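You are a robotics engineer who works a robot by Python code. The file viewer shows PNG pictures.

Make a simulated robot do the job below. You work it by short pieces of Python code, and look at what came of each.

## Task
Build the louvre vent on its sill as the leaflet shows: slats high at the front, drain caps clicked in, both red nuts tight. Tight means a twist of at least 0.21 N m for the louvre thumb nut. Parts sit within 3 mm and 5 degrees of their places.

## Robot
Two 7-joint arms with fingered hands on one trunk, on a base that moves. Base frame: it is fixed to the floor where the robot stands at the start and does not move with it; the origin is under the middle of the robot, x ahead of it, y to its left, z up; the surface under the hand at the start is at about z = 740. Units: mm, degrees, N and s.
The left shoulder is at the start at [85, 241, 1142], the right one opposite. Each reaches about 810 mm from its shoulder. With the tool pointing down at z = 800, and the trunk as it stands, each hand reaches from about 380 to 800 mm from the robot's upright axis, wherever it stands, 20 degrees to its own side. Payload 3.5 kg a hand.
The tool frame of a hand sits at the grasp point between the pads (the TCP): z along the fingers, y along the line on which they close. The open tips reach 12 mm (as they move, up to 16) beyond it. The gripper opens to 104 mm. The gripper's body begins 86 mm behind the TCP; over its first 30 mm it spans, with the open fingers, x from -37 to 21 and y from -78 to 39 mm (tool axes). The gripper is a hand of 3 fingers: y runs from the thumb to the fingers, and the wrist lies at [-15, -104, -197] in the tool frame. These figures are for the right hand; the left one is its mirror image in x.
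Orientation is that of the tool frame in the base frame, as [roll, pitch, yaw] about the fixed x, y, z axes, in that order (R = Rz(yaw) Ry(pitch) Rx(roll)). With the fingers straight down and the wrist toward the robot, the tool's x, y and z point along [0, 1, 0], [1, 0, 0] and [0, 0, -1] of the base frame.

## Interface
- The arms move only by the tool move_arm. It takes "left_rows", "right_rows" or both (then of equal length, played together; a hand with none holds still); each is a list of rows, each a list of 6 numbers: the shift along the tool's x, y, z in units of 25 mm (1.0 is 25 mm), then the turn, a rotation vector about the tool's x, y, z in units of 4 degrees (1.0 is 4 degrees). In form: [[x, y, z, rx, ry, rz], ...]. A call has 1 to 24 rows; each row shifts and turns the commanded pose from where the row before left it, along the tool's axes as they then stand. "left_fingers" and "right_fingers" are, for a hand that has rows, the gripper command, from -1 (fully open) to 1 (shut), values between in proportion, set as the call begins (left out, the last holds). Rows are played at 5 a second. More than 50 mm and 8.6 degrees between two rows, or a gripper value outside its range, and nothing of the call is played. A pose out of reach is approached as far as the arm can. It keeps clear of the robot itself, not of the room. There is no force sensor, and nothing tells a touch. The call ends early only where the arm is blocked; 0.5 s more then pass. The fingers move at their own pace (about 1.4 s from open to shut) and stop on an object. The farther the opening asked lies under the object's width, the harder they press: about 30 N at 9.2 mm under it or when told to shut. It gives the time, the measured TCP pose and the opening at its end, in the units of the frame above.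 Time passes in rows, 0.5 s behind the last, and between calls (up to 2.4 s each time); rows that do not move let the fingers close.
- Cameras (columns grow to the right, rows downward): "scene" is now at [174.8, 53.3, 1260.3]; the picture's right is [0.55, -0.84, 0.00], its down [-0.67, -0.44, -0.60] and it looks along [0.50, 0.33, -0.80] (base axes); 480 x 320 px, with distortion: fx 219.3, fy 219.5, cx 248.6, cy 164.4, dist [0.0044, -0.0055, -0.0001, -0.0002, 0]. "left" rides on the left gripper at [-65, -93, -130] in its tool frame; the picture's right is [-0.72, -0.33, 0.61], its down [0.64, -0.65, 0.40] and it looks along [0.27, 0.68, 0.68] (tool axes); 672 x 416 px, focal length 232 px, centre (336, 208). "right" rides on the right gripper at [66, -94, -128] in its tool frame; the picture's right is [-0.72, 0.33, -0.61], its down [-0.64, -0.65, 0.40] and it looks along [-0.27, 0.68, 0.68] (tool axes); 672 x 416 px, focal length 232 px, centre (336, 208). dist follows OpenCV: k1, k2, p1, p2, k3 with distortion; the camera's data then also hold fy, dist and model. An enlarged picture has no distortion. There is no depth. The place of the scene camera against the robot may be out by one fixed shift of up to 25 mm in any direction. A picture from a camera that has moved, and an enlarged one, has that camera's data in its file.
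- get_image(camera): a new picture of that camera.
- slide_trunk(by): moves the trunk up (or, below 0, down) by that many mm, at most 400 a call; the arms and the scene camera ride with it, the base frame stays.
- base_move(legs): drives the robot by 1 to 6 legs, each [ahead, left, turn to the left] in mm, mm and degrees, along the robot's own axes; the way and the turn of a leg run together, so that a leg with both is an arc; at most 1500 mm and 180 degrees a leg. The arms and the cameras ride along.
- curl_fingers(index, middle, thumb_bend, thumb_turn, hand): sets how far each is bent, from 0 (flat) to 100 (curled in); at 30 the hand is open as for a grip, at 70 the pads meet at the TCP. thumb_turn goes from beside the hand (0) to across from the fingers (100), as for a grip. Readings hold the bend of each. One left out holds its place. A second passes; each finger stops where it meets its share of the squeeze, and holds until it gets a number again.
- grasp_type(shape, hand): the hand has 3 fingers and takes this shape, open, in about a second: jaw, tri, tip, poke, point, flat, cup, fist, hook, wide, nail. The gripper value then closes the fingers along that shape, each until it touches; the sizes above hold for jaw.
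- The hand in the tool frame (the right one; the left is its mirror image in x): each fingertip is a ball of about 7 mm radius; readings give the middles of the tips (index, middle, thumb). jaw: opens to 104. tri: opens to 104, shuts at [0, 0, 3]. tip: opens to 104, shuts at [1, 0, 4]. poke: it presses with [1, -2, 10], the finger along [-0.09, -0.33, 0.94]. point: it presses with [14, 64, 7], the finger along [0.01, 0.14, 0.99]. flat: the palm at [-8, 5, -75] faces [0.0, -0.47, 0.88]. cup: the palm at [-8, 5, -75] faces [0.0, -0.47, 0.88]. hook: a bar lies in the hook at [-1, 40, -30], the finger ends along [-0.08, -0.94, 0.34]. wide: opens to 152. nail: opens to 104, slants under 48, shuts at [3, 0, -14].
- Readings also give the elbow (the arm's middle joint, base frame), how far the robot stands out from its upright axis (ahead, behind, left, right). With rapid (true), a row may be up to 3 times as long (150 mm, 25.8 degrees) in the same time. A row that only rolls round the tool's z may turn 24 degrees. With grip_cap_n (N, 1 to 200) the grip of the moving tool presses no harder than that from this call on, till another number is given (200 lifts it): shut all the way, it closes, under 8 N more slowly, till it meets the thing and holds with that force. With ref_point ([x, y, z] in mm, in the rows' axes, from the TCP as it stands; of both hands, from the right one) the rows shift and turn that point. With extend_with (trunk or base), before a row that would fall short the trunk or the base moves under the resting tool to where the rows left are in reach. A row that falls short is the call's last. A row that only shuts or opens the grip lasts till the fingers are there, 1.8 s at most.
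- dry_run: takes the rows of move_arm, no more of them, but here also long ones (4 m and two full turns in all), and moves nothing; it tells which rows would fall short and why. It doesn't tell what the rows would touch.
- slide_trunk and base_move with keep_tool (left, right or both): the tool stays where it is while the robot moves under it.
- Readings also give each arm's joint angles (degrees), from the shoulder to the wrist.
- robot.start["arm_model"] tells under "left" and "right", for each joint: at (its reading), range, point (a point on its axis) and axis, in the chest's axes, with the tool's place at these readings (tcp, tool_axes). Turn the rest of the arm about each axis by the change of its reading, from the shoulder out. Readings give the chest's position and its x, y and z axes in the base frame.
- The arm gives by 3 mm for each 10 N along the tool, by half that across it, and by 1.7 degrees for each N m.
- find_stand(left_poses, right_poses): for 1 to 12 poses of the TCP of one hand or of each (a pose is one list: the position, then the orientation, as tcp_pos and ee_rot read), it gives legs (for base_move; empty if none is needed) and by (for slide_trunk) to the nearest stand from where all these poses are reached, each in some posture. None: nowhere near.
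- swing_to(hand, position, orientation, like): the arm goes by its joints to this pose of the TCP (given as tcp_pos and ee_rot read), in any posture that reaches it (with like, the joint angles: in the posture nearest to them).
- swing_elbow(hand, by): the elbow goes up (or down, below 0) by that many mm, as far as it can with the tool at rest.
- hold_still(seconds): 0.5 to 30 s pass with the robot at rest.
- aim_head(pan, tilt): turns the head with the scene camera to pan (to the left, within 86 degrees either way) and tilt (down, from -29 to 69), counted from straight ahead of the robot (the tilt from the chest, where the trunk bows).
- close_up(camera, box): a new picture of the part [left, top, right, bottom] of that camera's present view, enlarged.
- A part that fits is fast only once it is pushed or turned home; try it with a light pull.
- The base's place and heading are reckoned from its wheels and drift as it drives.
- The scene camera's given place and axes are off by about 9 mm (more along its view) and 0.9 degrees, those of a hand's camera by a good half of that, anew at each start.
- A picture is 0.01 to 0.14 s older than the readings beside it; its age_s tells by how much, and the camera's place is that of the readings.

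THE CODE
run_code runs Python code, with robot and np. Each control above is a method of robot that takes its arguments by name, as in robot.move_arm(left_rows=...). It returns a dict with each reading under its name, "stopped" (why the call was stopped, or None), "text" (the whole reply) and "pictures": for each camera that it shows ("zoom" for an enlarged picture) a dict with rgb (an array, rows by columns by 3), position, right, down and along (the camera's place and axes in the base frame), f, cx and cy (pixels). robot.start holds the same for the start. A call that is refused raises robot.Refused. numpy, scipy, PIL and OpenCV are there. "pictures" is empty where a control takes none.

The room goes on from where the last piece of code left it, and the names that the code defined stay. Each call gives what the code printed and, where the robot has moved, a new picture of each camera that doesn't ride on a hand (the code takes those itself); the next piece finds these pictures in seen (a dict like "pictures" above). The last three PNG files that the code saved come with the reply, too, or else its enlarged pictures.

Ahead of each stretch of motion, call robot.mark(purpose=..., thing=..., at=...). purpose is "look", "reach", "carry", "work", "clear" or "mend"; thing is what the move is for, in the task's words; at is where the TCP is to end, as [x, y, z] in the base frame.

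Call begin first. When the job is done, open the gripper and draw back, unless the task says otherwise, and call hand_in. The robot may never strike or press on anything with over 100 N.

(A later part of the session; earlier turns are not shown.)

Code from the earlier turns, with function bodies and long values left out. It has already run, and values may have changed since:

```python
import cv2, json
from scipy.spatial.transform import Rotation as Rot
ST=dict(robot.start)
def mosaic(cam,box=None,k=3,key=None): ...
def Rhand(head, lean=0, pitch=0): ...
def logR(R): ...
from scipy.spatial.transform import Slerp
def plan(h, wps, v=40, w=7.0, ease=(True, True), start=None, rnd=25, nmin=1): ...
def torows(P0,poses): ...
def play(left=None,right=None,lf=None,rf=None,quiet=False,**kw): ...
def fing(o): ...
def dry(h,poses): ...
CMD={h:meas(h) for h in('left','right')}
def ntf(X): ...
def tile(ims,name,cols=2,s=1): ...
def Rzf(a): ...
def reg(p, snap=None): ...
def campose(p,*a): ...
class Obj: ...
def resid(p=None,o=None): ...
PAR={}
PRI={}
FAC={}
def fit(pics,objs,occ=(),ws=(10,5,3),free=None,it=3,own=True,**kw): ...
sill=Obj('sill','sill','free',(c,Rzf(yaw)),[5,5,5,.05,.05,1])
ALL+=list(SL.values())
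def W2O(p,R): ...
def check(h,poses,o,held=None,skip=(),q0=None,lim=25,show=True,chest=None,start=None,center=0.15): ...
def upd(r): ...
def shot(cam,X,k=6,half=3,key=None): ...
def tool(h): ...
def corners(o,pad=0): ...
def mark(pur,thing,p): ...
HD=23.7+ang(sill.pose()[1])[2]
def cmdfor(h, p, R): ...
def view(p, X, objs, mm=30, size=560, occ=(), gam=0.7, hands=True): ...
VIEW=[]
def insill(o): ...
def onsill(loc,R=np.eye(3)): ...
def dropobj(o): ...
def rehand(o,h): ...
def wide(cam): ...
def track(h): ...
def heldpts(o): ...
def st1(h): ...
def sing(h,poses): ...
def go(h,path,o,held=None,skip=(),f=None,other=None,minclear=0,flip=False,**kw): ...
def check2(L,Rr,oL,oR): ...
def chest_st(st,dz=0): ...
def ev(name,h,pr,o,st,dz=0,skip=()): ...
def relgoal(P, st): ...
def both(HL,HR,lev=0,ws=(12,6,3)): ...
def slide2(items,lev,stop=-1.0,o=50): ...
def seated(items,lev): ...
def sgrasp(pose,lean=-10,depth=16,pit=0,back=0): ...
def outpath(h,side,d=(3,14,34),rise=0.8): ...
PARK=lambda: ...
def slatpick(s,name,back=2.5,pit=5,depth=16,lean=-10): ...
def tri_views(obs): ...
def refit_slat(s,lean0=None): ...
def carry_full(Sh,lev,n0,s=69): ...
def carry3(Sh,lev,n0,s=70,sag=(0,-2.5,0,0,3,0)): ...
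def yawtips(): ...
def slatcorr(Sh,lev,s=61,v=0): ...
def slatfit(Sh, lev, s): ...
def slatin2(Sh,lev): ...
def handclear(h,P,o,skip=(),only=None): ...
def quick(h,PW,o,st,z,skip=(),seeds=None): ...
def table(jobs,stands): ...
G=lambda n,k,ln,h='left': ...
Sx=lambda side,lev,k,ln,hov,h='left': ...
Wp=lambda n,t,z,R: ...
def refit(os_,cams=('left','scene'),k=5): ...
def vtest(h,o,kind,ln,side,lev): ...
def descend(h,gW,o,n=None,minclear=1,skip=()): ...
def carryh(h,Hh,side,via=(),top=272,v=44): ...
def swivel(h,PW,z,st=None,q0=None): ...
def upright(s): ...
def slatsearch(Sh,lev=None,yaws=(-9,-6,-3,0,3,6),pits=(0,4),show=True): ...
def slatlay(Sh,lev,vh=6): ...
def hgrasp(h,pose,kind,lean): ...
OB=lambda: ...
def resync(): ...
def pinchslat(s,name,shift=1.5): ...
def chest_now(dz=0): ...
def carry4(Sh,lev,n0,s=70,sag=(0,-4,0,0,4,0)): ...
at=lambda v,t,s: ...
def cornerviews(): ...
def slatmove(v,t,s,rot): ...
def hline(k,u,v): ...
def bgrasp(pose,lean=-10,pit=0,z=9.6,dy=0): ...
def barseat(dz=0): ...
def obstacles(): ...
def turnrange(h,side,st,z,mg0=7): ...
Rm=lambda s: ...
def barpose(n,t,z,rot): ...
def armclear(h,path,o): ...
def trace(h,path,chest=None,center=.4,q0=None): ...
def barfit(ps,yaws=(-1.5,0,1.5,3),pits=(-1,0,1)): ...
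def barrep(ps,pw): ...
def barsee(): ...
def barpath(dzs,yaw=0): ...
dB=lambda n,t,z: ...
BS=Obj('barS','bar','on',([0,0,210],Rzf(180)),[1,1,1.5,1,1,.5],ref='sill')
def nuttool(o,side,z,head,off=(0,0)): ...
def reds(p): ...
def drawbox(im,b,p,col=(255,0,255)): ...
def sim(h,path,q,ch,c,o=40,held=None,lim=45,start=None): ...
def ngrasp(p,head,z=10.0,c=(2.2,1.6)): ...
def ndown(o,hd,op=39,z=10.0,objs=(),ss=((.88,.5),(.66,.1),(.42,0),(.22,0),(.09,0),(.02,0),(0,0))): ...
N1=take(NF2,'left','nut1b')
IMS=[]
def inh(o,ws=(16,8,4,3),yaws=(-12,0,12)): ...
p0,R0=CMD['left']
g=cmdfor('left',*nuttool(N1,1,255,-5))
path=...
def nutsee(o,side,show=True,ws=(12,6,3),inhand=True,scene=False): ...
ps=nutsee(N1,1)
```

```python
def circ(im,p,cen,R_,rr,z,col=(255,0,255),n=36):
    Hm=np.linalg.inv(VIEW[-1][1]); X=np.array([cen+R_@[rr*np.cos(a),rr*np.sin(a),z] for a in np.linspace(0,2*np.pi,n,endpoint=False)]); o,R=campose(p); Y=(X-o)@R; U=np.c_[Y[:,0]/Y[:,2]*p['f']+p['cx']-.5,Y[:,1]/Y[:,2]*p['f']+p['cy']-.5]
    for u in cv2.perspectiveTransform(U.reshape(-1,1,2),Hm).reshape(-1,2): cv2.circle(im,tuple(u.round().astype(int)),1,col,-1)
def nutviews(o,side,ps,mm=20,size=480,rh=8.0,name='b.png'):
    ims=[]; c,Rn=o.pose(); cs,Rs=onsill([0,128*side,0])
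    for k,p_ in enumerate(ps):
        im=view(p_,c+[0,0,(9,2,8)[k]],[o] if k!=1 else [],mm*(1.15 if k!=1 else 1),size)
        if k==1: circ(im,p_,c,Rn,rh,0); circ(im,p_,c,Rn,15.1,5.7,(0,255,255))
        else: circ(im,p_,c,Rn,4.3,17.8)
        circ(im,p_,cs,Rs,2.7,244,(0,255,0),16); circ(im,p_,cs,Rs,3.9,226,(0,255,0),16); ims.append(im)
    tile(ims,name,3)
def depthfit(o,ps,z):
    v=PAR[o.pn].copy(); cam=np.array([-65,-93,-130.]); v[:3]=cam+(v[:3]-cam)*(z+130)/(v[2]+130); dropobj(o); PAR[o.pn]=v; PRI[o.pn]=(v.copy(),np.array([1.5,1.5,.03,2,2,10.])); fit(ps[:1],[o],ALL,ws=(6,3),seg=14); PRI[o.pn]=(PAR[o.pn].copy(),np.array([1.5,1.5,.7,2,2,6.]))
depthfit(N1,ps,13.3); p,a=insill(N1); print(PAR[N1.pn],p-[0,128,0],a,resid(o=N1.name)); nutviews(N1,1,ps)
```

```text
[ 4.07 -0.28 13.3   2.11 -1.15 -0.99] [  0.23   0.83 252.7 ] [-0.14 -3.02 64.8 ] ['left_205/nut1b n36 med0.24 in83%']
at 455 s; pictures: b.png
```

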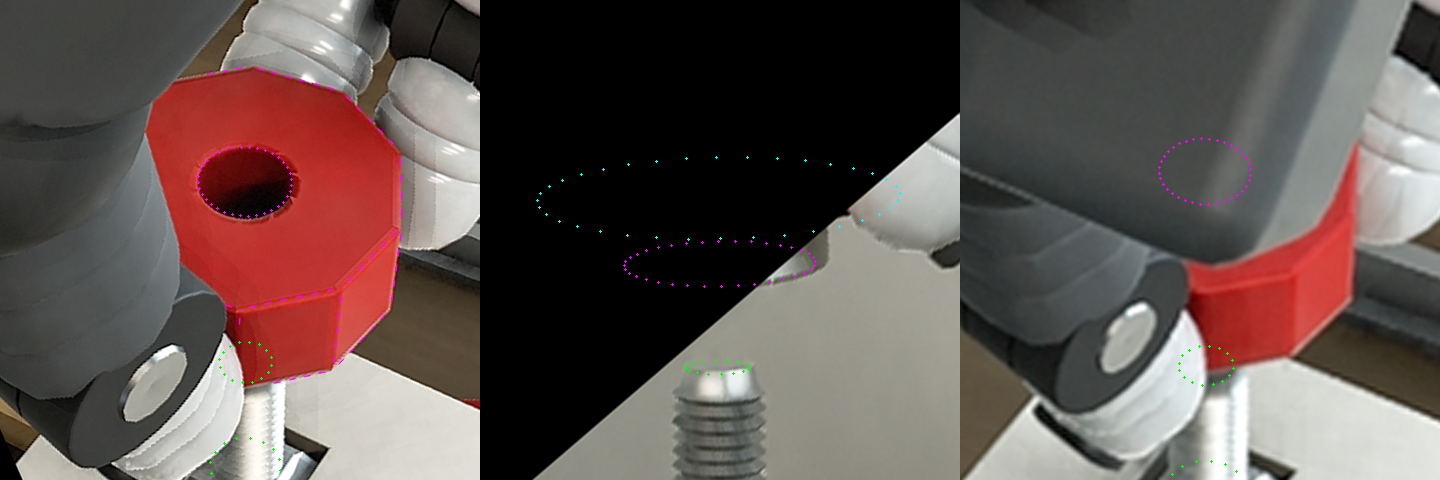

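```python
HDN=-5
g=cmdfor('left',*nuttool(N1,1,246,HDN)); p0,R0=CMD['left']; sl=Slerp([0,1],Rot.from_matrix([R0,g[1]])); print((g[0]-p0).round(2),np.degrees(logR(g[1]@R0.T)).round(2))
r=go('left',[(p0+(g[0]-p0)*s,sl(s).as_matrix()) for s in(.4,.85,1)],23); print(ST['left_fingertips'])
def nutsee(o,side,z=None,inhand=True,ws=(10,6,3)):
    if inhand: rehand(o,'left')
    c=onsill([0,128*side,240])[0]; X=np.vstack([corners(o),c+[0,0,-20]])
    ps=[shot('left',X,6,10),shot('right',X,6,12),shot('scene',X,6,8)]; pw=[wide('left'),reg(mosaic('scene',[190,170,400,310],3)),wide('right')]
    fit(ps+pw,[sill,BS]+[x for x in ALL if x.geo in('holder',)],ALL+[o],ws=(8,4,3),free=[p['d'] for p in ps],seg=30); track('left')
    fit(ps,[o],ALL,ws=ws,seg=14)
    if z is not None: depthfit(o,ps,z)
    p,a=insill(o); print('in hand',PAR[o.pn].round(2),'at stud',(p-[0,128*side,0]).round(2),a,resid(o=o.name))
    nutviews(o,side,ps,rh=9); return ps
ps=nutsee(N1,1,13.3)
```

```text
[ 0.16 -0.18 -6.5 ] [-2.95  0.26 -0.26]
left 3 rows; ikerr 0.0; margin 8 (j4 row 0); q [97, 55, -68, 135, 66, -92, 72] elb [182, 764, 1146]; postL 9(thumb,2), barS 20(finger,2)
left read-cmd [-0.3 -1.8  2.4] [0.39 0.07 0.14] open 20.9 elb [ 196.  743. 1103.] q [83, 49, -53, 135, 62, -102, 67]
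[[-5.9, 17.5, 3.5], [11.5, 18.1, 4.1], [0.1, -21.1, 3.1]]
true-cmd [-0.26 -0.57  1.9   0.44  0.02  0.09]
in hand [ 3.48 -1.06 13.3   1.78  1.11 -2.25] at stud [ -0.73  -1.05 245.99] [-0.14  2.43 63.09] ['left_206/nut1b n49 med0.75 in63%']
at 456 s; pictures: scene, b.png
```

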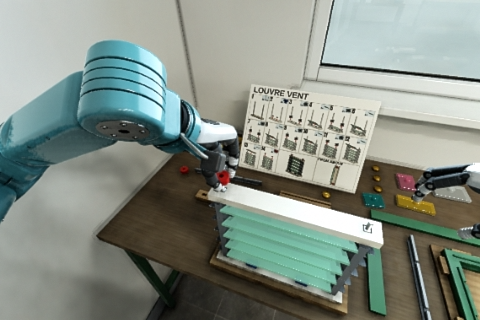

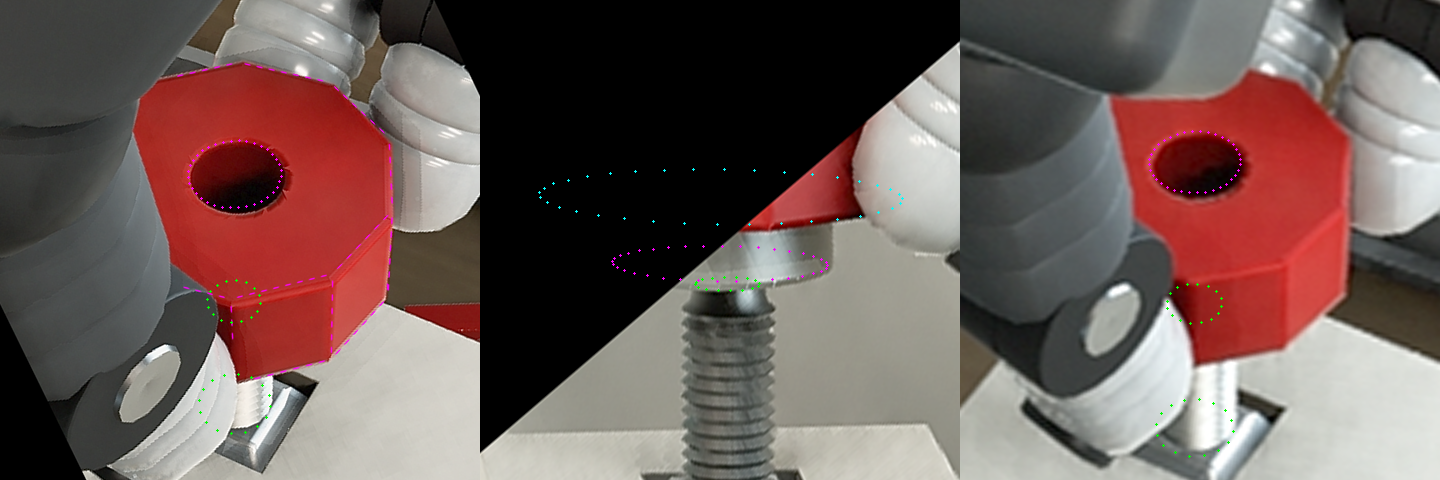

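```python
for z in (14.0,14.7):
    PAR[N1.pn][3:5]=[2,0]; depthfit(N1,ps,z); p,a=insill(N1); print(PAR[N1.pn],p-[0,128,0],a,resid(o=N1.name))
depthfit(N1,ps,14.0); nutviews(N1,1,ps,rh=9)
```

```text
[ 4.08 -0.58 14.    2.34 -0.43 -1.7 ] [ -0.19  -0.51 245.29] [ 0.47  0.92 63.67] ['left_206/nut1b n44 med0.55 in70%']
[ 4.28  0.17 14.7   1.38 -0.09 -2.2 ] [  0.59  -0.4  244.6 ] [-0.51  1.23 63.17] ['left_206/nut1b n42 med0.78 in60%']
at 456 s; pictures: b.png
```

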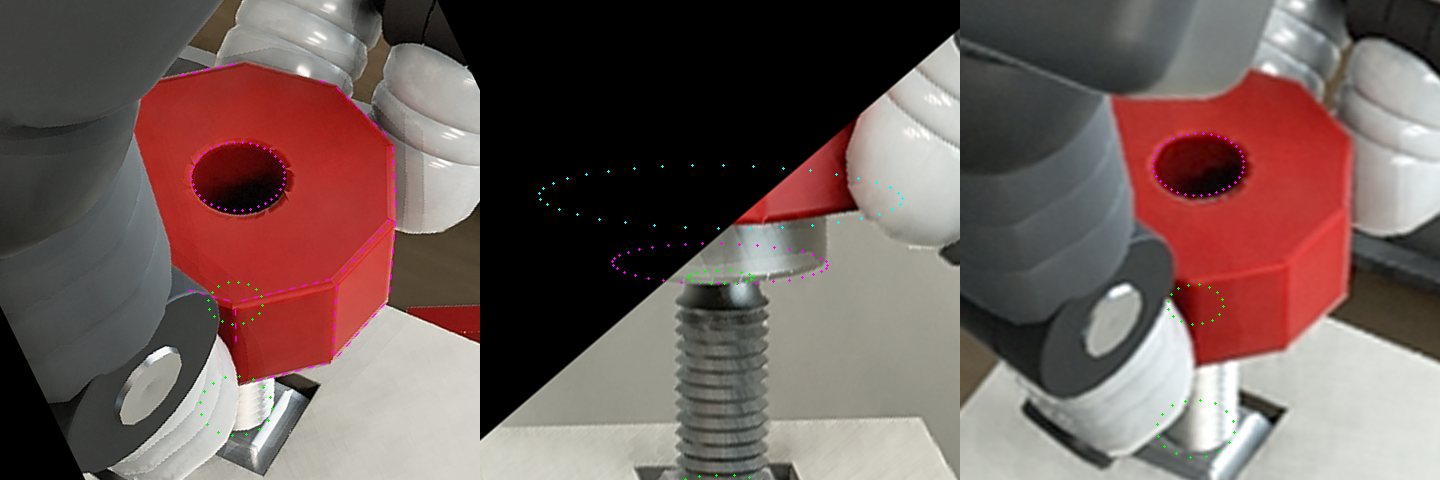

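```python
g=cmdfor('left',*nuttool(N1,1,240.8,HDN)); p0,R0=CMD['left']; g=(g[0],R0); print((g[0]-p0).round(2))
r=go('left',[(np.r_[g[0][:2],p0[2]+(g[0]-p0)[2]*s],R0) for s in(.2,.7,1)],23); print(ST['left_fingertips'])
ps=nutsee(N1,1,14.0)
```

```text
[-0.17  0.27 -4.56]
left 3 rows; ikerr 0.0; margin 8 (j4 row 2); q [96, 55, -69, 136, 65, -91, 72] elb [183, 765, 1145]; postL 6(thumb,2), barS 15(finger,2)
left read-cmd [ 0.2 -1.6  1.1] [0.39 0.07 0.14] open 22.5 elb [ 193.  745. 1100.] q [82, 50, -53, 135, 61, -101, 67]
[[-6.2, 16.0, 4.9], [10.8, 17.1, 3.8], [-0.8, -19.8, 2.8]]
true-cmd [-0.23 -0.71  1.92  0.46  0.03  0.1 ]
in hand [ 4.49 -0.01 14.    1.52 -1.42 -0.22] at stud [  0.34   0.04 240.75] [-0.32 -0.08 65.18] ['left_207/nut1b n37 med0.36 in76%']
at 457 s; pictures: scene, b.png
```

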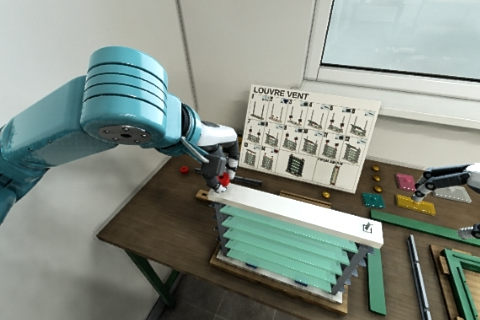

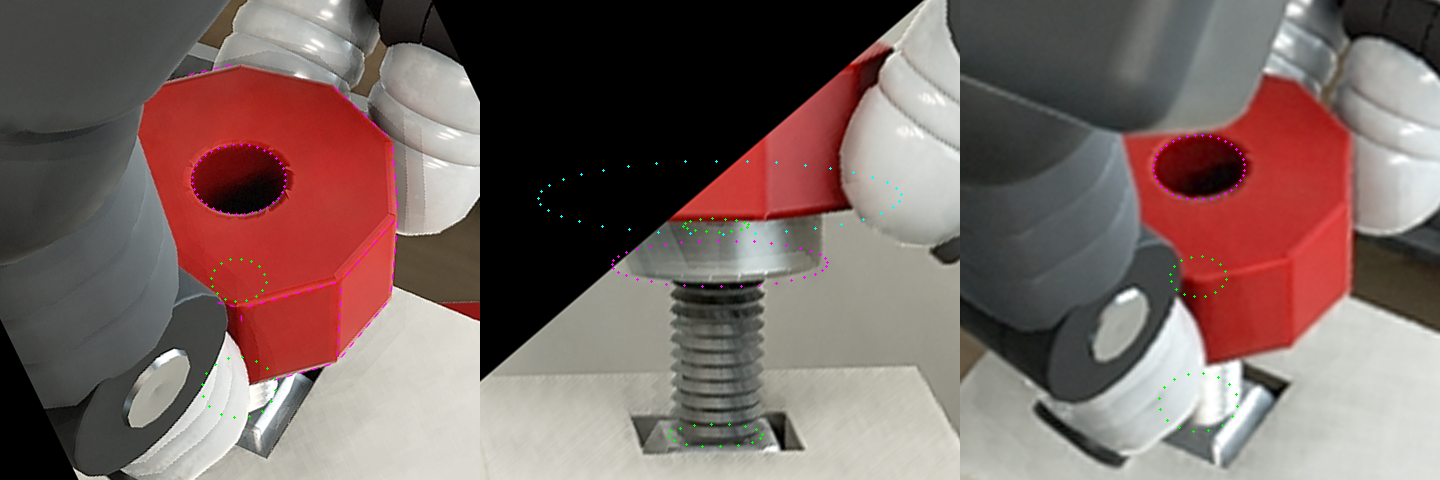

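```python
p0,R0=CMD['left']
r=go('left',[(p0+[0,0,-z],R0) for z in(1.5,4,5)],23,skip=('postL',)); print(ST['left_fingertips'])
ps=nutsee(N1,1,13.6)
```

```text
left 3 rows; ikerr 0.0; margin 8 (j4 row 2); q [95, 55, -69, 136, 64, -91, 72] elb [182, 766, 1142]; barS 10(finger,2)
left read-cmd [-0.9 -2.3  2.8] [0.39 0.07 0.14] open 22.8 elb [ 192.  748. 1099.] q [82, 50, -54, 136, 60, -101, 68]
[[-6.2, 16.0, 4.9], [10.8, 17.1, 3.8], [-0.8, -19.8, 2.8]]
true-cmd [-0.4  -0.7   2.89  0.48 -0.01  0.11]
in hand [ 4.44 -0.44 13.6   1.51 -1.45  0.2 ] at stud [ -0.24   0.11 237.11] [-0.35 -0.13 65.61] ['left_208/nut1b n36 med0.49 in75%']
at 458 s; pictures: scene, b.png
```

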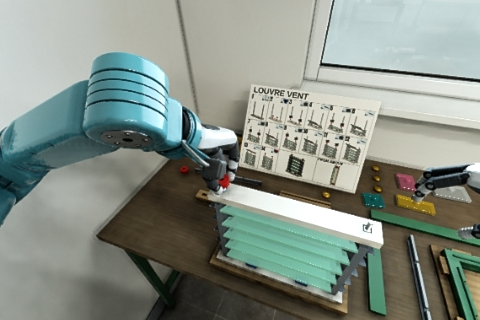

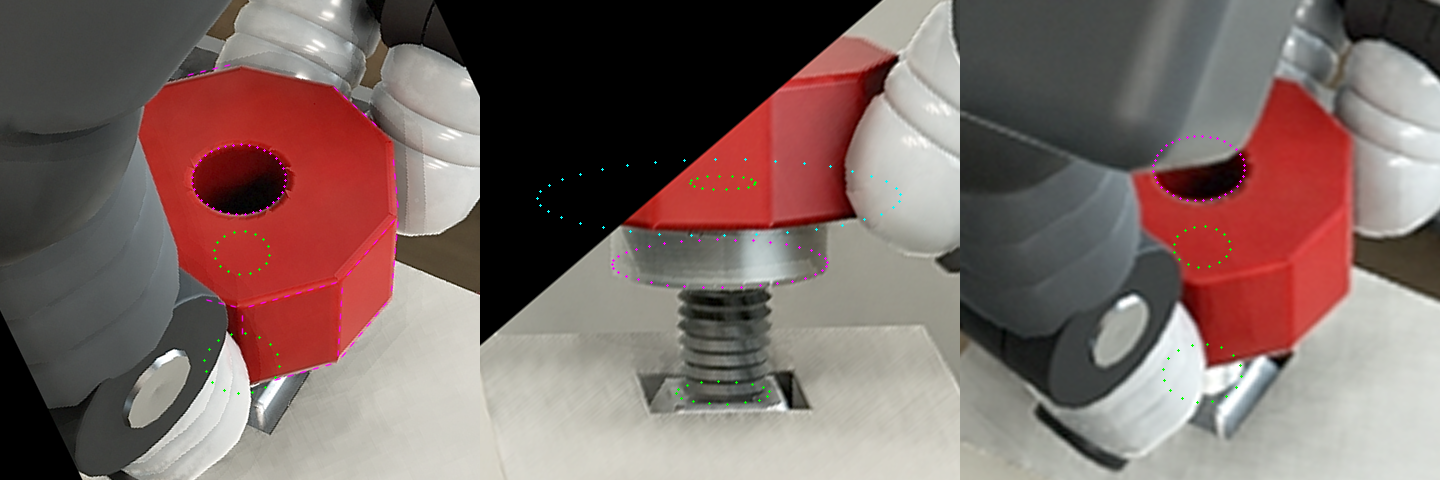

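```python
p0,R0=CMD['left']
r=go('left',[(p0+[0,0,-z],R0) for z in(1.5,3.3,4)],23,skip=('postL',)); print(ST['left_fingertips'])
ps=nutsee(N1,1,13.6)
```

```text
left 3 rows; ikerr 0.0; margin 8 (j4 row 2); q [94, 55, -69, 136, 63, -91, 72] elb [182, 766, 1139]; barS 6(finger,2), L5 23(finger,2), S5 24(thumb,2)
left read-cmd [ 0.6 -1.   2.2] [ 0.42 -0.03  0.04] open 22.8 elb [ 194.  750. 1099.] q [81, 50, -54, 136, 60, -100, 68]
[[-6.2, 16.0, 4.9], [10.8, 17.1, 3.8], [-0.8, -19.8, 2.8]]
true-cmd [-0.05 -0.37  2.27  0.43 -0.03  0.08]
in hand [ 4.36 -0.64 13.6   2.06 -1.28 -0.11] at stud [  0.01   0.21 232.49] [ 0.16  0.09 65.26] ['left_209/nut1b n39 med0.46 in79%']
at 459 s; pictures: scene, b.png
```

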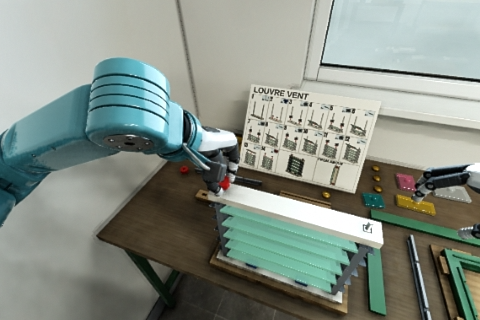

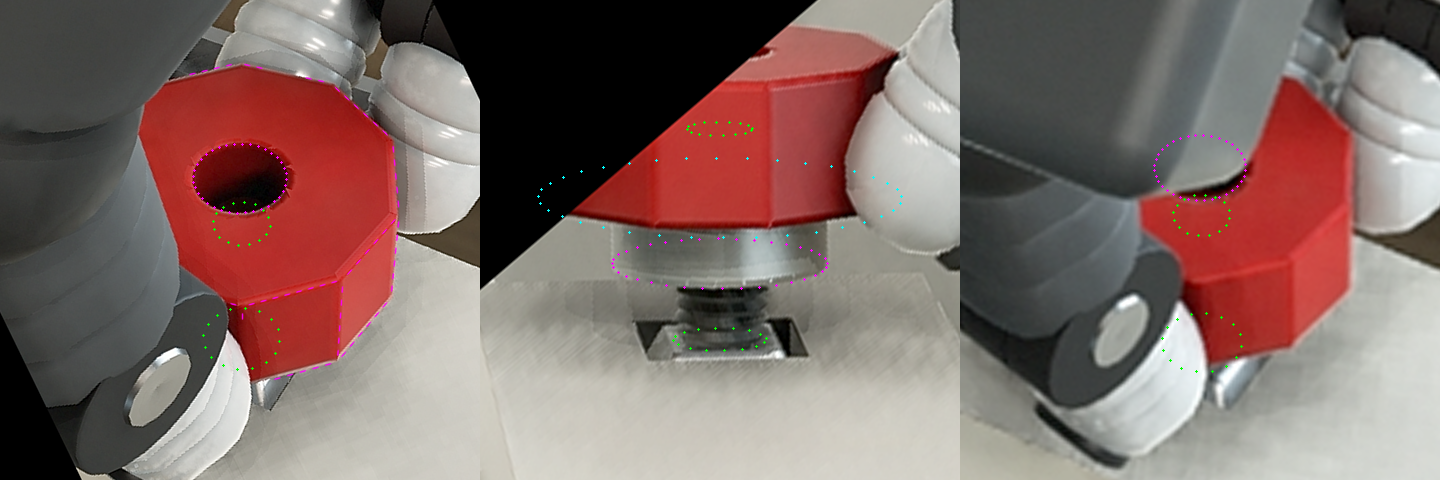

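```python
p0,R0=CMD['left']
r=go('left',[(p0+[0,0,-z],R0) for z in(1.5,3.3,4)],23,skip=('postL',)); print(ST['left_fingertips'])
ps=nutsee(N1,1,13.6)
```

```text
left 3 rows; ikerr 0.0; margin 8 (j4 row 2); q [93, 55, -69, 136, 62, -91, 72] elb [181, 766, 1136]; barS 2(finger,2), L5 19(finger,2), S5 21(thumb,2)
left read-cmd [ 1.1 -1.4  3.7] [ 0.42 -0.03  0.04] open 22.6 elb [ 191.  752. 1095.] q [81, 50, -54, 136, 59, -100, 68]
[[-6.2, 16.0, 4.9], [10.8, 17.1, 3.8], [-0.2, -20.0, 3.1]]
true-cmd [ 0.22 -0.35  4.11  0.45 -0.1   0.1 ]
in hand [ 5.31  0.21 13.6   3.02 -2.9  -0.27] at stud [  1.22   0.99 230.33] [ 1.05 -1.56 65.12] ['left_210/nut1b n37 med0.70 in84%']
at 460 s; pictures: scene, b.png
```

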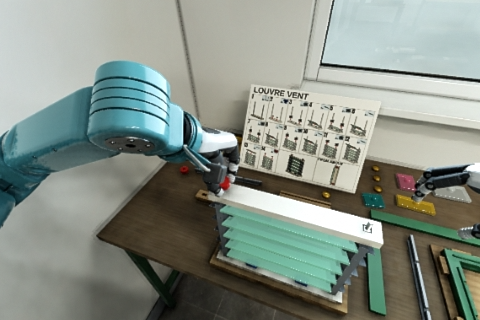

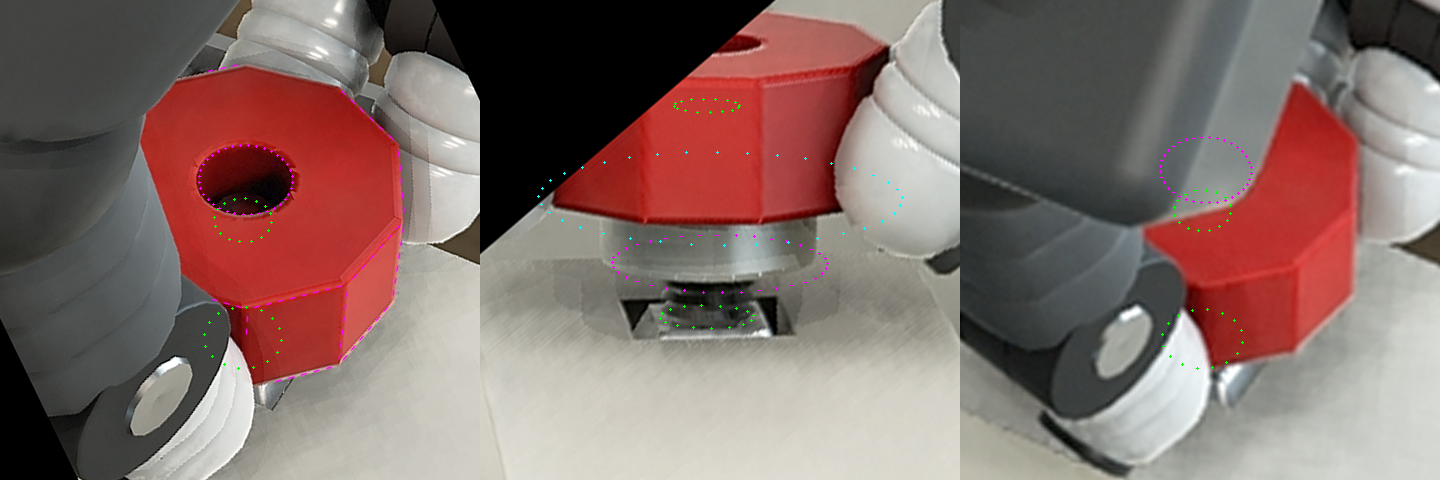

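```python
def axisO(side):
    # stud axis in commanded coordinates, using the present true-commanded offset
    tp,tR=W2O(*tool('left')); c=W2O(onsill([0,128*side,240])[0],np.eye(3))[0]; return c-(tp-CMD['left'][0])
def turnpath(c,deg,dz=0,w=8.0,start=None):
    p0,R0=start or CMD['left']; n=int(np.ceil(abs(deg)/w+1.2)); sp=np.ones(n); sp[0]=.5; sp[-1]=.4; S=np.cumsum(sp)/sp.sum(); out=[]
    for s in S:
        Rr=Rzf(deg*s); d=Rr@(p0-c); out.append((c+d+[0,0,dz*s],Rr@R0))
    return out
def head(h='left',true=False):
    R=tool(h)[1] if true else CMD[h][1]; return (np.degrees(np.arctan2(R[1,1],R[0,1]))-HD+180)%360-180
c=axisO(1); print((c-CMD['left'][0])@CMD['left'][1],head())
path=turnpath(c,-130,dz=0)
for cc in (0,.15): q,b=check('left',path,23,lim=10,center=cc)
mark('work','red thumb nut',path[-1][0])
r=go('left',path,23,skip=('postL',)); print(ST['left_fingertips'])
ps=nutsee(N1,1,13.2)
```

```text
[ 4.   -0.7   3.92] -5.278859832365981
left 18 rows; ikerr 0.2; margin 2 (j6 row 17); q [83, 36, -52, 87, 115, -113, -74] elb [238, 691, 1090]; barS 2(finger,17), postL 3(thumb,6)
left 18 rows; ikerr 0.0; margin 8 (j6 row 17); q [90, 39, -64, 87, 121, -107, -77] elb [234, 704, 1117]; barS 2(finger,17), postL 3(thumb,6)
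left 18 rows; ikerr 0.0; margin 8 (j4 row 0); q [92, 40, -67, 87, 122, -105, -78] elb [233, 706, 1124]; barS 2(finger,17), S5 19(finger,17), L5 19(finger,6)
left read-cmd [ 0.1 -1.9  3.2] [0.4  0.06 0.03] open 19.7 elb [ 234.  699. 1115.] q [89, 38, -61, 87, 120, -108, -76]
[[-6.3, 17.0, 5.3], [11.0, 17.8, 4.3], [-0.8, -21.1, 2.9]]
true-cmd [ 0.61 -0.8   2.55  0.4   0.07  0.  ]
in hand [ 4.73  0.96 13.2   1.59 -2.04  2.19] at stud [ -0.77  -2.04 229.14] [  0.06   0.2  -62.49] ['left_211/nut1b n45 med0.28 in80%']
at 464 s; pictures: scene, b.png
```

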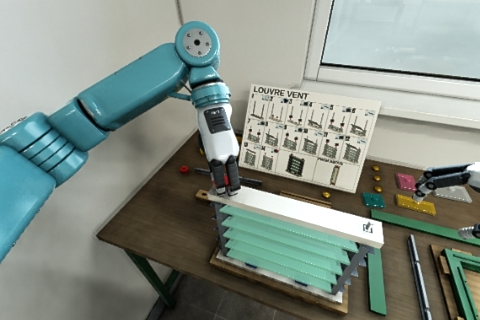

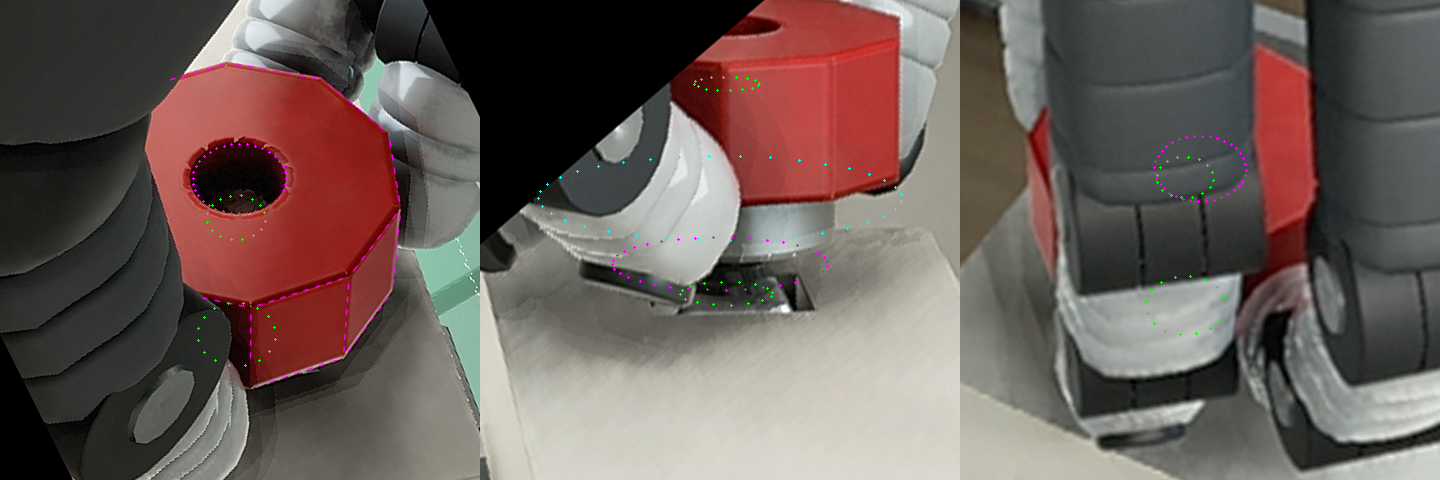

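```python
REF=np.array([2.6,0.,0.])
def playref(poses,f=None,**kw):
    h='left'; P=[(p+R@REF,R) for p,R in poses]; rows=np.array(torows((CMD[h][0]+CMD[h][1]@REF,CMD[h][1]),P),float); rows[abs(rows)<2e-4]=0
    a=dict(left_rows=rows.tolist(),ref_point=REF.tolist(),**kw)
    if f is not None: a['left_fingers']=float(f)
    r=upd(robot.move_arm(**a)); CMD[h]=poses[-1]
    if r['stopped']: print('STOPPED',r['stopped'],r['text']); raise RuntimeError('stopped')
    return r
def roll(P,deg,w,ease=(.45,.35)):
    # pure roll about the tool's z through REF; deg>0 is clockwise from above
    p0,R0=P; c=p0+R0@REF; n=int(np.ceil(abs(deg)/w+1.2)); sp=np.ones(n); sp[0],sp[-1]=ease; out=[]
    for s in np.cumsum(sp)/sp.sum():
        R=R0@Rot.from_euler('z',deg*s,degrees=True).as_matrix(); out.append((c-R@REF,R))
    return out
def nutgoal(side,zb,hd,zt=11.7):
    R=Rhand(HD+hd,0); return onsill([0,128*side,zb+zt])[0]-R@np.array([REF[0],REF[1],3.7]),R
def stud_obj(name,side,z,yaw):
    o=Obj(name,'nut','on',([0,128*side,z],Rzf(yaw)),[.12,.12,2,.3,.3,8],ref='sill'); return o
dropobj(N1); NL=stud_obj('nutL',1,230.6,-62.5)
def nutmeas(o,side,show=True,dyaw=0,yaws=(0,),fresh=True):
    c=onsill([0,128*side,240])[0]; X=np.vstack([corners(o),c+[0,0,-20]]); dropobj(o)
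    ps=[shot('left',X,6,10),shot('right',X,6,12),shot('scene',X,6,8)]; pw=[wide('left'),wide('right')]
    fit(ps+pw,[sill,BS]+[x for x in ALL if x.geo in('holder',)],ALL+[o],ws=(8,4,3),free=[p['d'] for p in ps],seg=30); track('left')
    v0=PAR[o.pn].copy(); res=[]
    for y in yaws:
        v=v0.copy(); v[5]+=dyaw+y; v[[0,3,4]]=0; v[1]=128*side; dropobj(o); PAR[o.pn]=v; PRI[o.pn]=(v.copy(),np.array([.12,.12,1.5,.3,.3,8])); fit(ps[:1],[o],ALL,ws=(12,6,3),seg=14)
        res.append((sum((abs(f['f']())<1).sum() for k,f in FAC.items() if k[0]=='e' and f['o']==o.name),PAR[o.pn].copy()))
    res.sort(key=lambda r:-r[0]); PAR[o.pn]=res[0][1]; p,a=insill(o); tp,tR=tool('left')
    print('nut',(p-[0,128*side,0]).round(2),a,'rot',PAR[o.pn][5].round(1),'in tool',((o.pose()[0]-tp)@tR).round(1),'head true',round(head(true=True),2),'cmd',round(head(),2),[int(r[0]) for r in res])
    if show: nutviews(o,side,ps,rh=9)
    return ps
ps=nutmeas(NL,1)
```

```text
true-cmd [ 0.65 -0.84  2.47  0.41  0.09 -0.  ]
nut [  0.03  -0.11 231.42] [  0.42   0.35 -61.43] rot 1.1 in tool [ 3.8 -1.  10.8] head true -135.2 cmd -135.28 [36]
at 464 s; pictures: b.png
```

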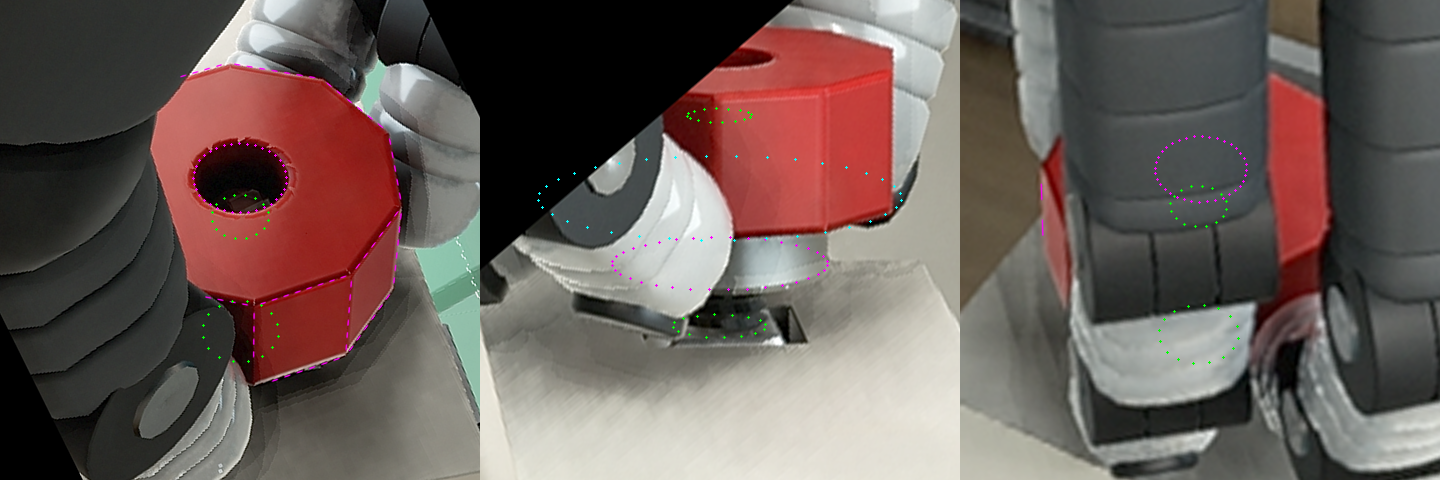

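```python
BOX={}
def rshot(side):
    if side not in BOX:
        pr=wide('right'); o,R=campose(pr); Y=(onsill([0,128*side,236])[0]-o)@R; u,v=Y[0]/Y[2]*232+336,Y[1]/Y[2]*232+208; BOX[side]=[int(max(0,u-56)),int(max(0,v-35)),int(max(0,u-56))+112,int(max(0,v-35))+70]
    return robot.close_up(camera='right',box=BOX[side])['pictures']['zoom']['rgb']
RS=[rshot(1)]
g=cmdfor('left',*nutgoal(1,231.1,-135.2)); p0,R0=CMD['left']; print((g[0]-p0).round(2),np.degrees(logR(g[1]@R0.T)).round(2))
path=[(p0,R0),g]+roll(g,-141,16)
for cc in (0,.15): q,b=check('left',path,38,lim=8,center=cc)
print(dry('left',path)[:60])
r=playref(path,f=fing(38)); st1('left'); print(ST['left_fingertips'])
RS.append(rshot(1)); ps=nutmeas(NL,1); tile(RS,'a.png',2)
```

```text
[0.98 0.59 4.09] [-0.24 -2.19  0.01]
left 13 rows; ikerr 0.2; margin 7 (j6 row 0); q [96, 50, -70, 135, 62, -101, 83] elb [200, 746, 1141]; barS 2(finger,0)
left 13 rows; ikerr 0.0; margin 7 (j6 row 0); q [99, 51, -74, 135, 63, -99, 84] elb [198, 748, 1152]; barS 2(finger,0)
every row is in reach
left fingertips at the last pose, as n
left read-cmd [ 0.1 -0.9  0.9] [ 0.54  0.05 -0.08] open 37.9 elb [ 203.  745. 1152.] q [100, 50, -73, 135, 63, -100, 84]
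[[-6.4, 26.7, 3.7], [10.4, 26.3, 4.0], [0.2, -27.0, 2.6]]
true-cmd [-0.01  0.42  1.86  0.49 -0.04  0.  ]
nut [ -0.26   0.47 231.16] [ -0.12  -0.41 -61.28] rot 1.2 in tool [ 1.7 -0.3 14.8] head true 5.79 cmd 5.71 [43]
at 468 s; pictures: scene, b.png, a.png
```

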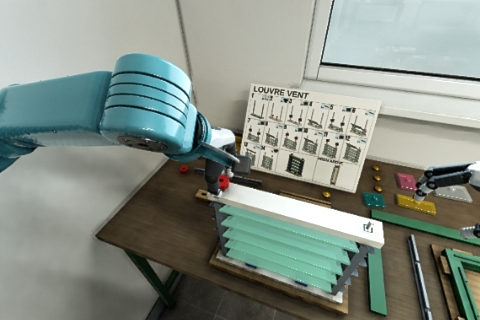

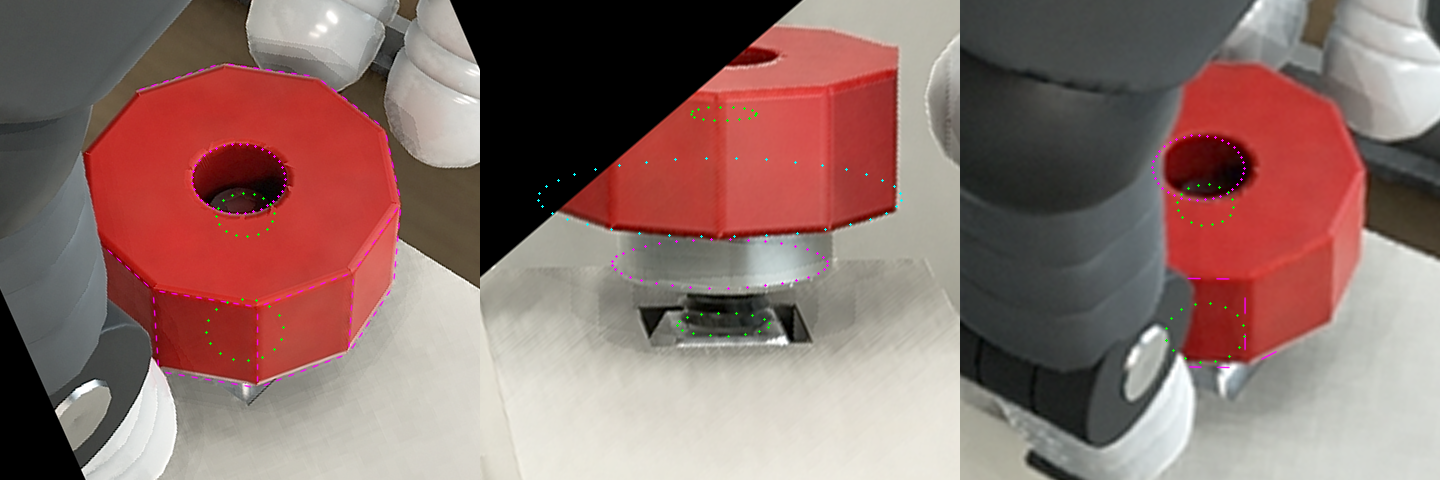

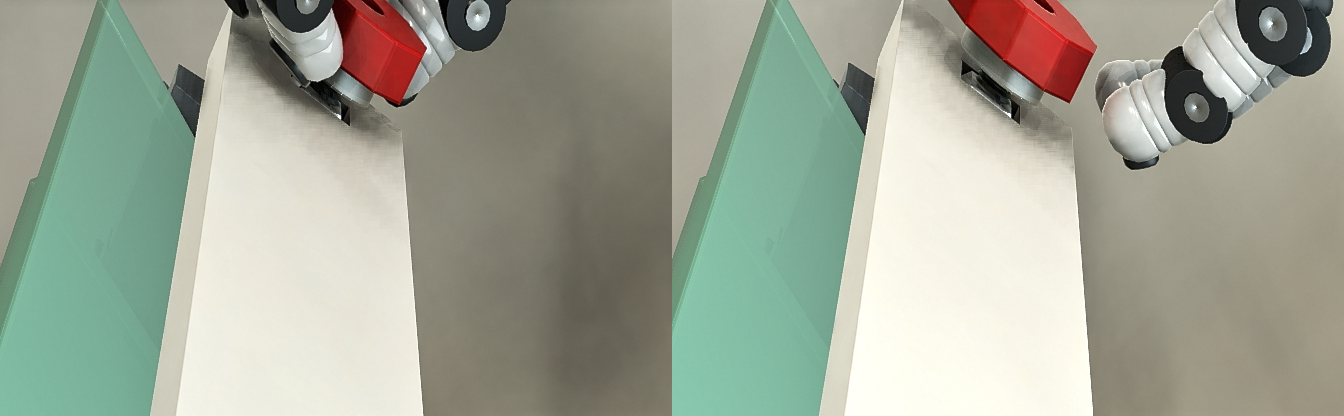

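```python
def stroke(deg=141,ask=21.5,down=1.0,w=12,shift=np.zeros(3),**kw):
    p0,R0=CMD['left']; a=(p0+shift,R0); b=(p0+shift+[0,0,-down],R0)
    path=[a,a,b]+roll(b,deg,w); t=dry('left',path)
    if not t.startswith('every'): print(t); raise RuntimeError('not played')
    r=playref(path,f=fing(ask),**kw); st1('left'); print(ST['left_fingertips']); return r
stroke(); RS=[rshot(1)]; ps=nutmeas(NL,1,dyaw=-141)
```

```text
left read-cmd [ 0.2 -1.6  3.4] [0.4  0.09 0.12] open 21.2 elb [ 232.  704. 1123.] q [92, 40, -64, 88, 121, -105, -78]
[[-6.3, 16.7, 4.0], [11.1, 17.5, 4.0], [-1.2, -20.0, 2.9]]
true-cmd [ 1.02 -0.86  2.37  0.45  0.18  0.14]
nut [  0.06  -0.11 231.06] [ -0.37  -0.01 160.87] rot -136.6 in tool [ 2.4  0.2 14.3] head true -135.08 cmd -135.29 [35]
at 473 s; pictures: scene, b.png
```

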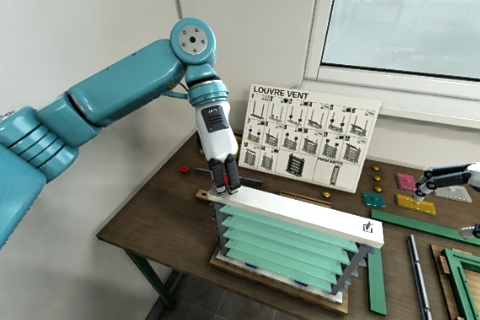

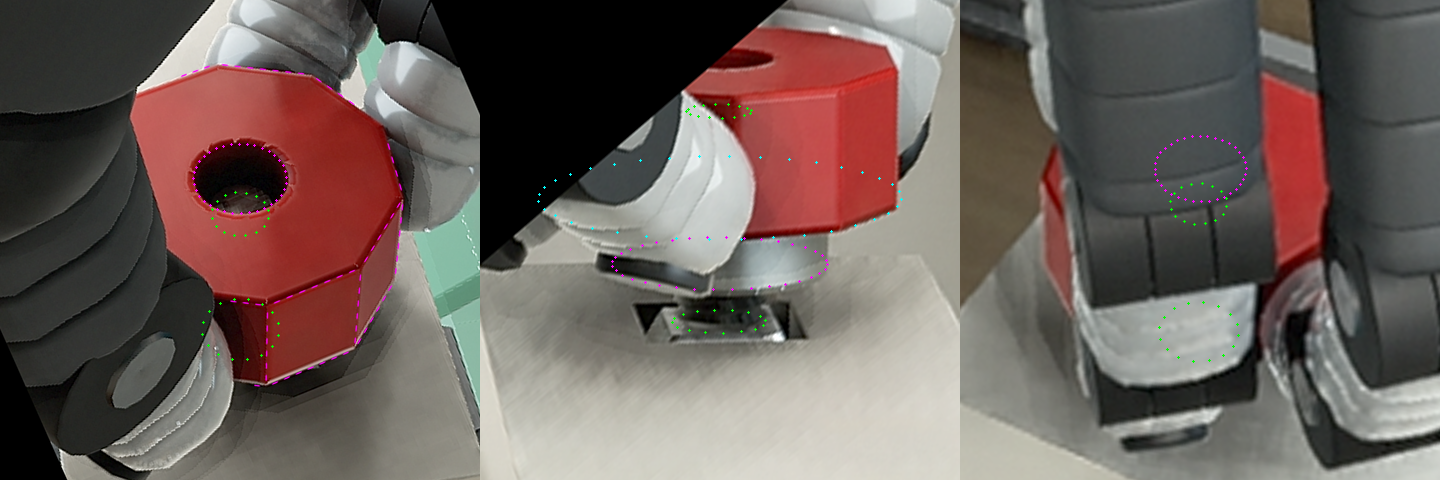

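```python
def back(deg=141,op=38,up=1.0,w=16,shift=np.zeros(3)):
    p0,R0=CMD['left']; a=(p0+shift+[0,0,up],R0); path=[(p0,R0),a]+roll(a,-deg,w); t=dry('left',path)
    if not t.startswith('every'): print(t); raise RuntimeError('not played')
    r=playref(path,f=fing(op)); st1('left'); return r
HV=[]
def gap(p,side,mm=16,size=512):
    c=onsill([0,128*side,232])[0]; im=view(p,c,[],mm,size,gam=1).astype(float); k=size/2/mm; cx=size//2
    red=(im[...,0]-im[...,1])/(im[...,0]+im[...,1]+10); pr_=red[:,int(cx-5*k):int(cx+5*k)].mean(1); ys=np.where(pr_>.2)[0]; y0=ys.max(); yb=y0+(pr_[y0]-.2)/(pr_[y0]-pr_[y0+1])
    HV.append(view(p,c,[],mm,size)); return im,yb/k,k
prev=ps
back(); ps=nutmeas(NL,1,show=False)
im,yb,k=gap(ps[1],1); print(yb); tile(HV,'a.png',3)
```

```text
left read-cmd [0.7 1.4 2.6] [ 0.24 -0.23  0.22] open 35.0 elb [ 202.  745. 1149.] q [100, 50, -74, 135, 63, -100, 85]
true-cmd [ 0.53  0.79  2.33  0.4  -0.35  0.11]
nut [  0.01   0.35 230.77] [  0.43  -0.14 160.51] rot -137.0 in tool [ 1.5 -0.7 15.6] head true 5.9 cmd 5.71 [46]
15.058790188866656
at 477 s; pictures: scene, a.png
```

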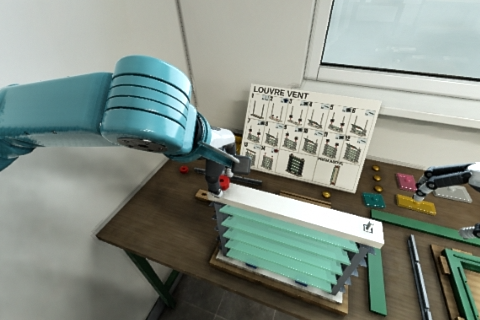

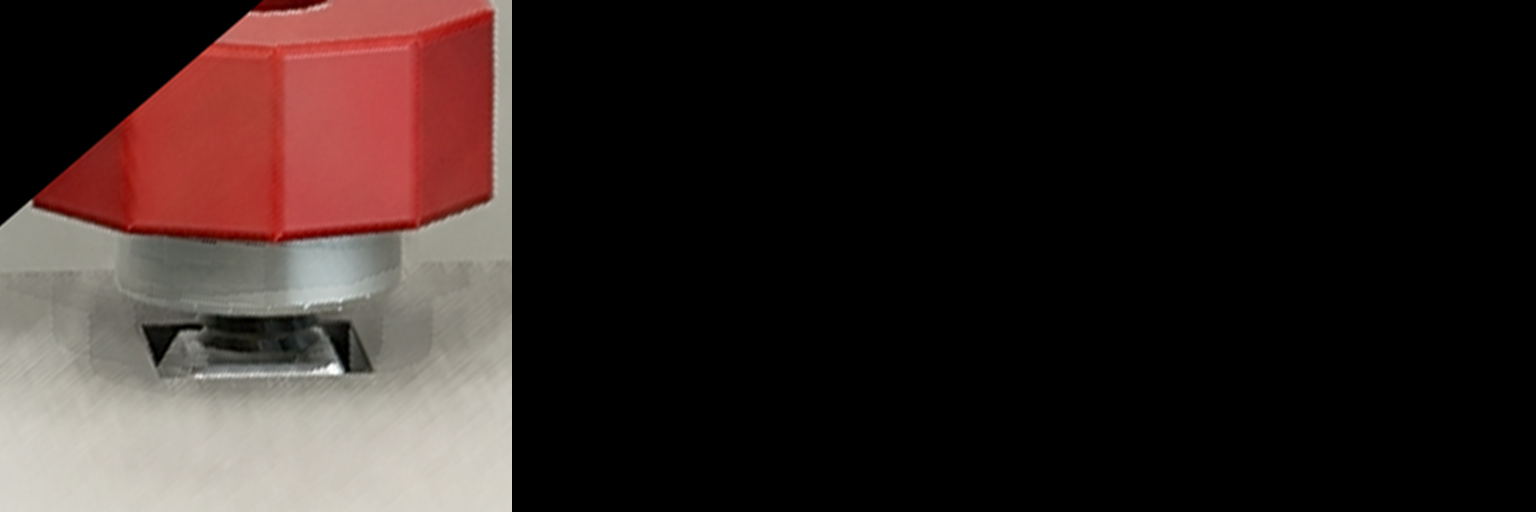

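```python
def gap(p,side,mm=16,size=512):
    c=onsill([0,128*side,232])[0]; im=view(p,c,[],mm,size,gam=1).astype(float); k=size/2/mm; cx=size//2
    red=(im[...,0]-im[...,1])/(im[...,0]+im[...,1]+10); pr_=red[:,int(cx-5*k):int(cx+5*k)].mean(1); ys=np.where(pr_>.2)[0]; y0=ys.max(); yb=y0+(pr_[y0]-.2)/(pr_[y0]-pr_[y0+1])
    HV.append(view(p,c,[],mm,size)); return yb/k
HV=[]; TOT=130+141
for i in range(4):
    stroke(); TOT+=141; back(up=0.51); ps=nutmeas(NL,1,show=False,dyaw=-140,yaws=(-8,0,8)); print('   turned',TOT,'red edge',round(gap(ps[1],1),2))
tile(HV,'a.png',4,s=.7)
```

```text
left read-cmd [-0.3 -2.   2.8] [0.35 0.22 0.02] open 22.6 elb [ 233.  708. 1128.] q [93, 41, -67, 88, 122, -104, -78]
[[-6.2, 16.9, 3.3], [11.2, 18.5, 3.2], [-0.7, -18.8, 2.9]]
left read-cmd [ 0.6 -1.8  2.5] [ 0.28 -0.1   0.32] open 37.2 elb [ 203.  749. 1156.] q [101, 50, -75, 135, 64, -99, 85]
true-cmd [ 0.63 -0.56  2.12  0.51 -0.24  0.09]
nut [  0.3   -0.33 230.1 ] [ 0.08 -0.01 25.12] rot -272.4 in tool [ 2.   0.1 15.6] head true 5.88 cmd 5.71 [45, 43, 21]
   turned 412 red edge 15.51
left read-cmd [ 0.3 -2.8  1.1] [ 0.37 -0.01  0.12] open 21.2 elb [ 228.  709. 1132.] q [94, 41, -68, 89, 123, -103, -79]
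[[-5.9, 16.8, 4.2], [11.1, 18.1, 4.0], [0.7, -19.8, 3.8]]
left read-cmd [ 0.3 -2.4  1.3] [ 0.6  -0.26  0.22] open 38.9 elb [ 197.  746. 1161.] q [102, 50, -77, 135, 64, -98, 86]
true-cmd [ 0.6  -0.73  2.27  0.59 -0.26  0.15]
nut [  0.21  -0.28 229.72] [  -0.01    0.01 -112.12] rot -409.6 in tool [ 2.2  0.1 15.6] head true 5.94 cmd 5.71 [52, 40, 31]
   turned 553 red edge 16.0
left read-cmd [ 0.  -1.1  2.5] [ 0.24 -0.06  0.22] open 22.9 elb [ 227.  713. 1131.] q [93, 41, -68, 89, 123, -103, -79]
[[-6.6, 17.7, 4.5], [11.1, 17.7, 3.9], [-0.5, -20.2, 3.2]]
left read-cmd [-0.7 -0.9  2.1] [ 0.51 -0.31 -0.08] open 37.0 elb [ 198.  747. 1162.] q [103, 51, -78, 135, 64, -98, 86]
true-cmd [ 0.39  0.01  2.3   0.63 -0.31 -0.28]
nut [  0.11   0.12 229.07] [  0.    -0.02 113.6 ] rot -543.9 in tool [ 1.8 -0.2 15.8] head true 5.5 cmd 5.71 [46, 45, 29]
   turned 694 red edge 16.62
left read-cmd [ 0.5 -1.3  1.5] [0.18 0.07 0.02] open 23.4 elb [ 228.  710. 1135.] q [95, 42, -71, 89, 124, -102, -80]
[[-6.1, 16.4, 3.2], [11.2, 17.9, 2.4], [-0.6, -19.2, 3.9]]
left read-cmd [ 1.3 -1.4  2.5] [ 0.25 -0.46  0.02] open 37.7 elb [ 196.  750. 1171.] q [105, 51, -80, 135, 64, -96, 87]
true-cmd [ 0.8  -0.04  2.07  0.36 -0.54 -0.03]
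nut [  0.     0.28 228.76] [ -0.     0.   -24.44] rot -681.9 in tool [ 2.3 -0.6 15.4] head true 5.75 cmd 5.71 [53, 52, 30]
   turned 835 red edge 17.06
at 510 s; pictures: scene, a.png
```

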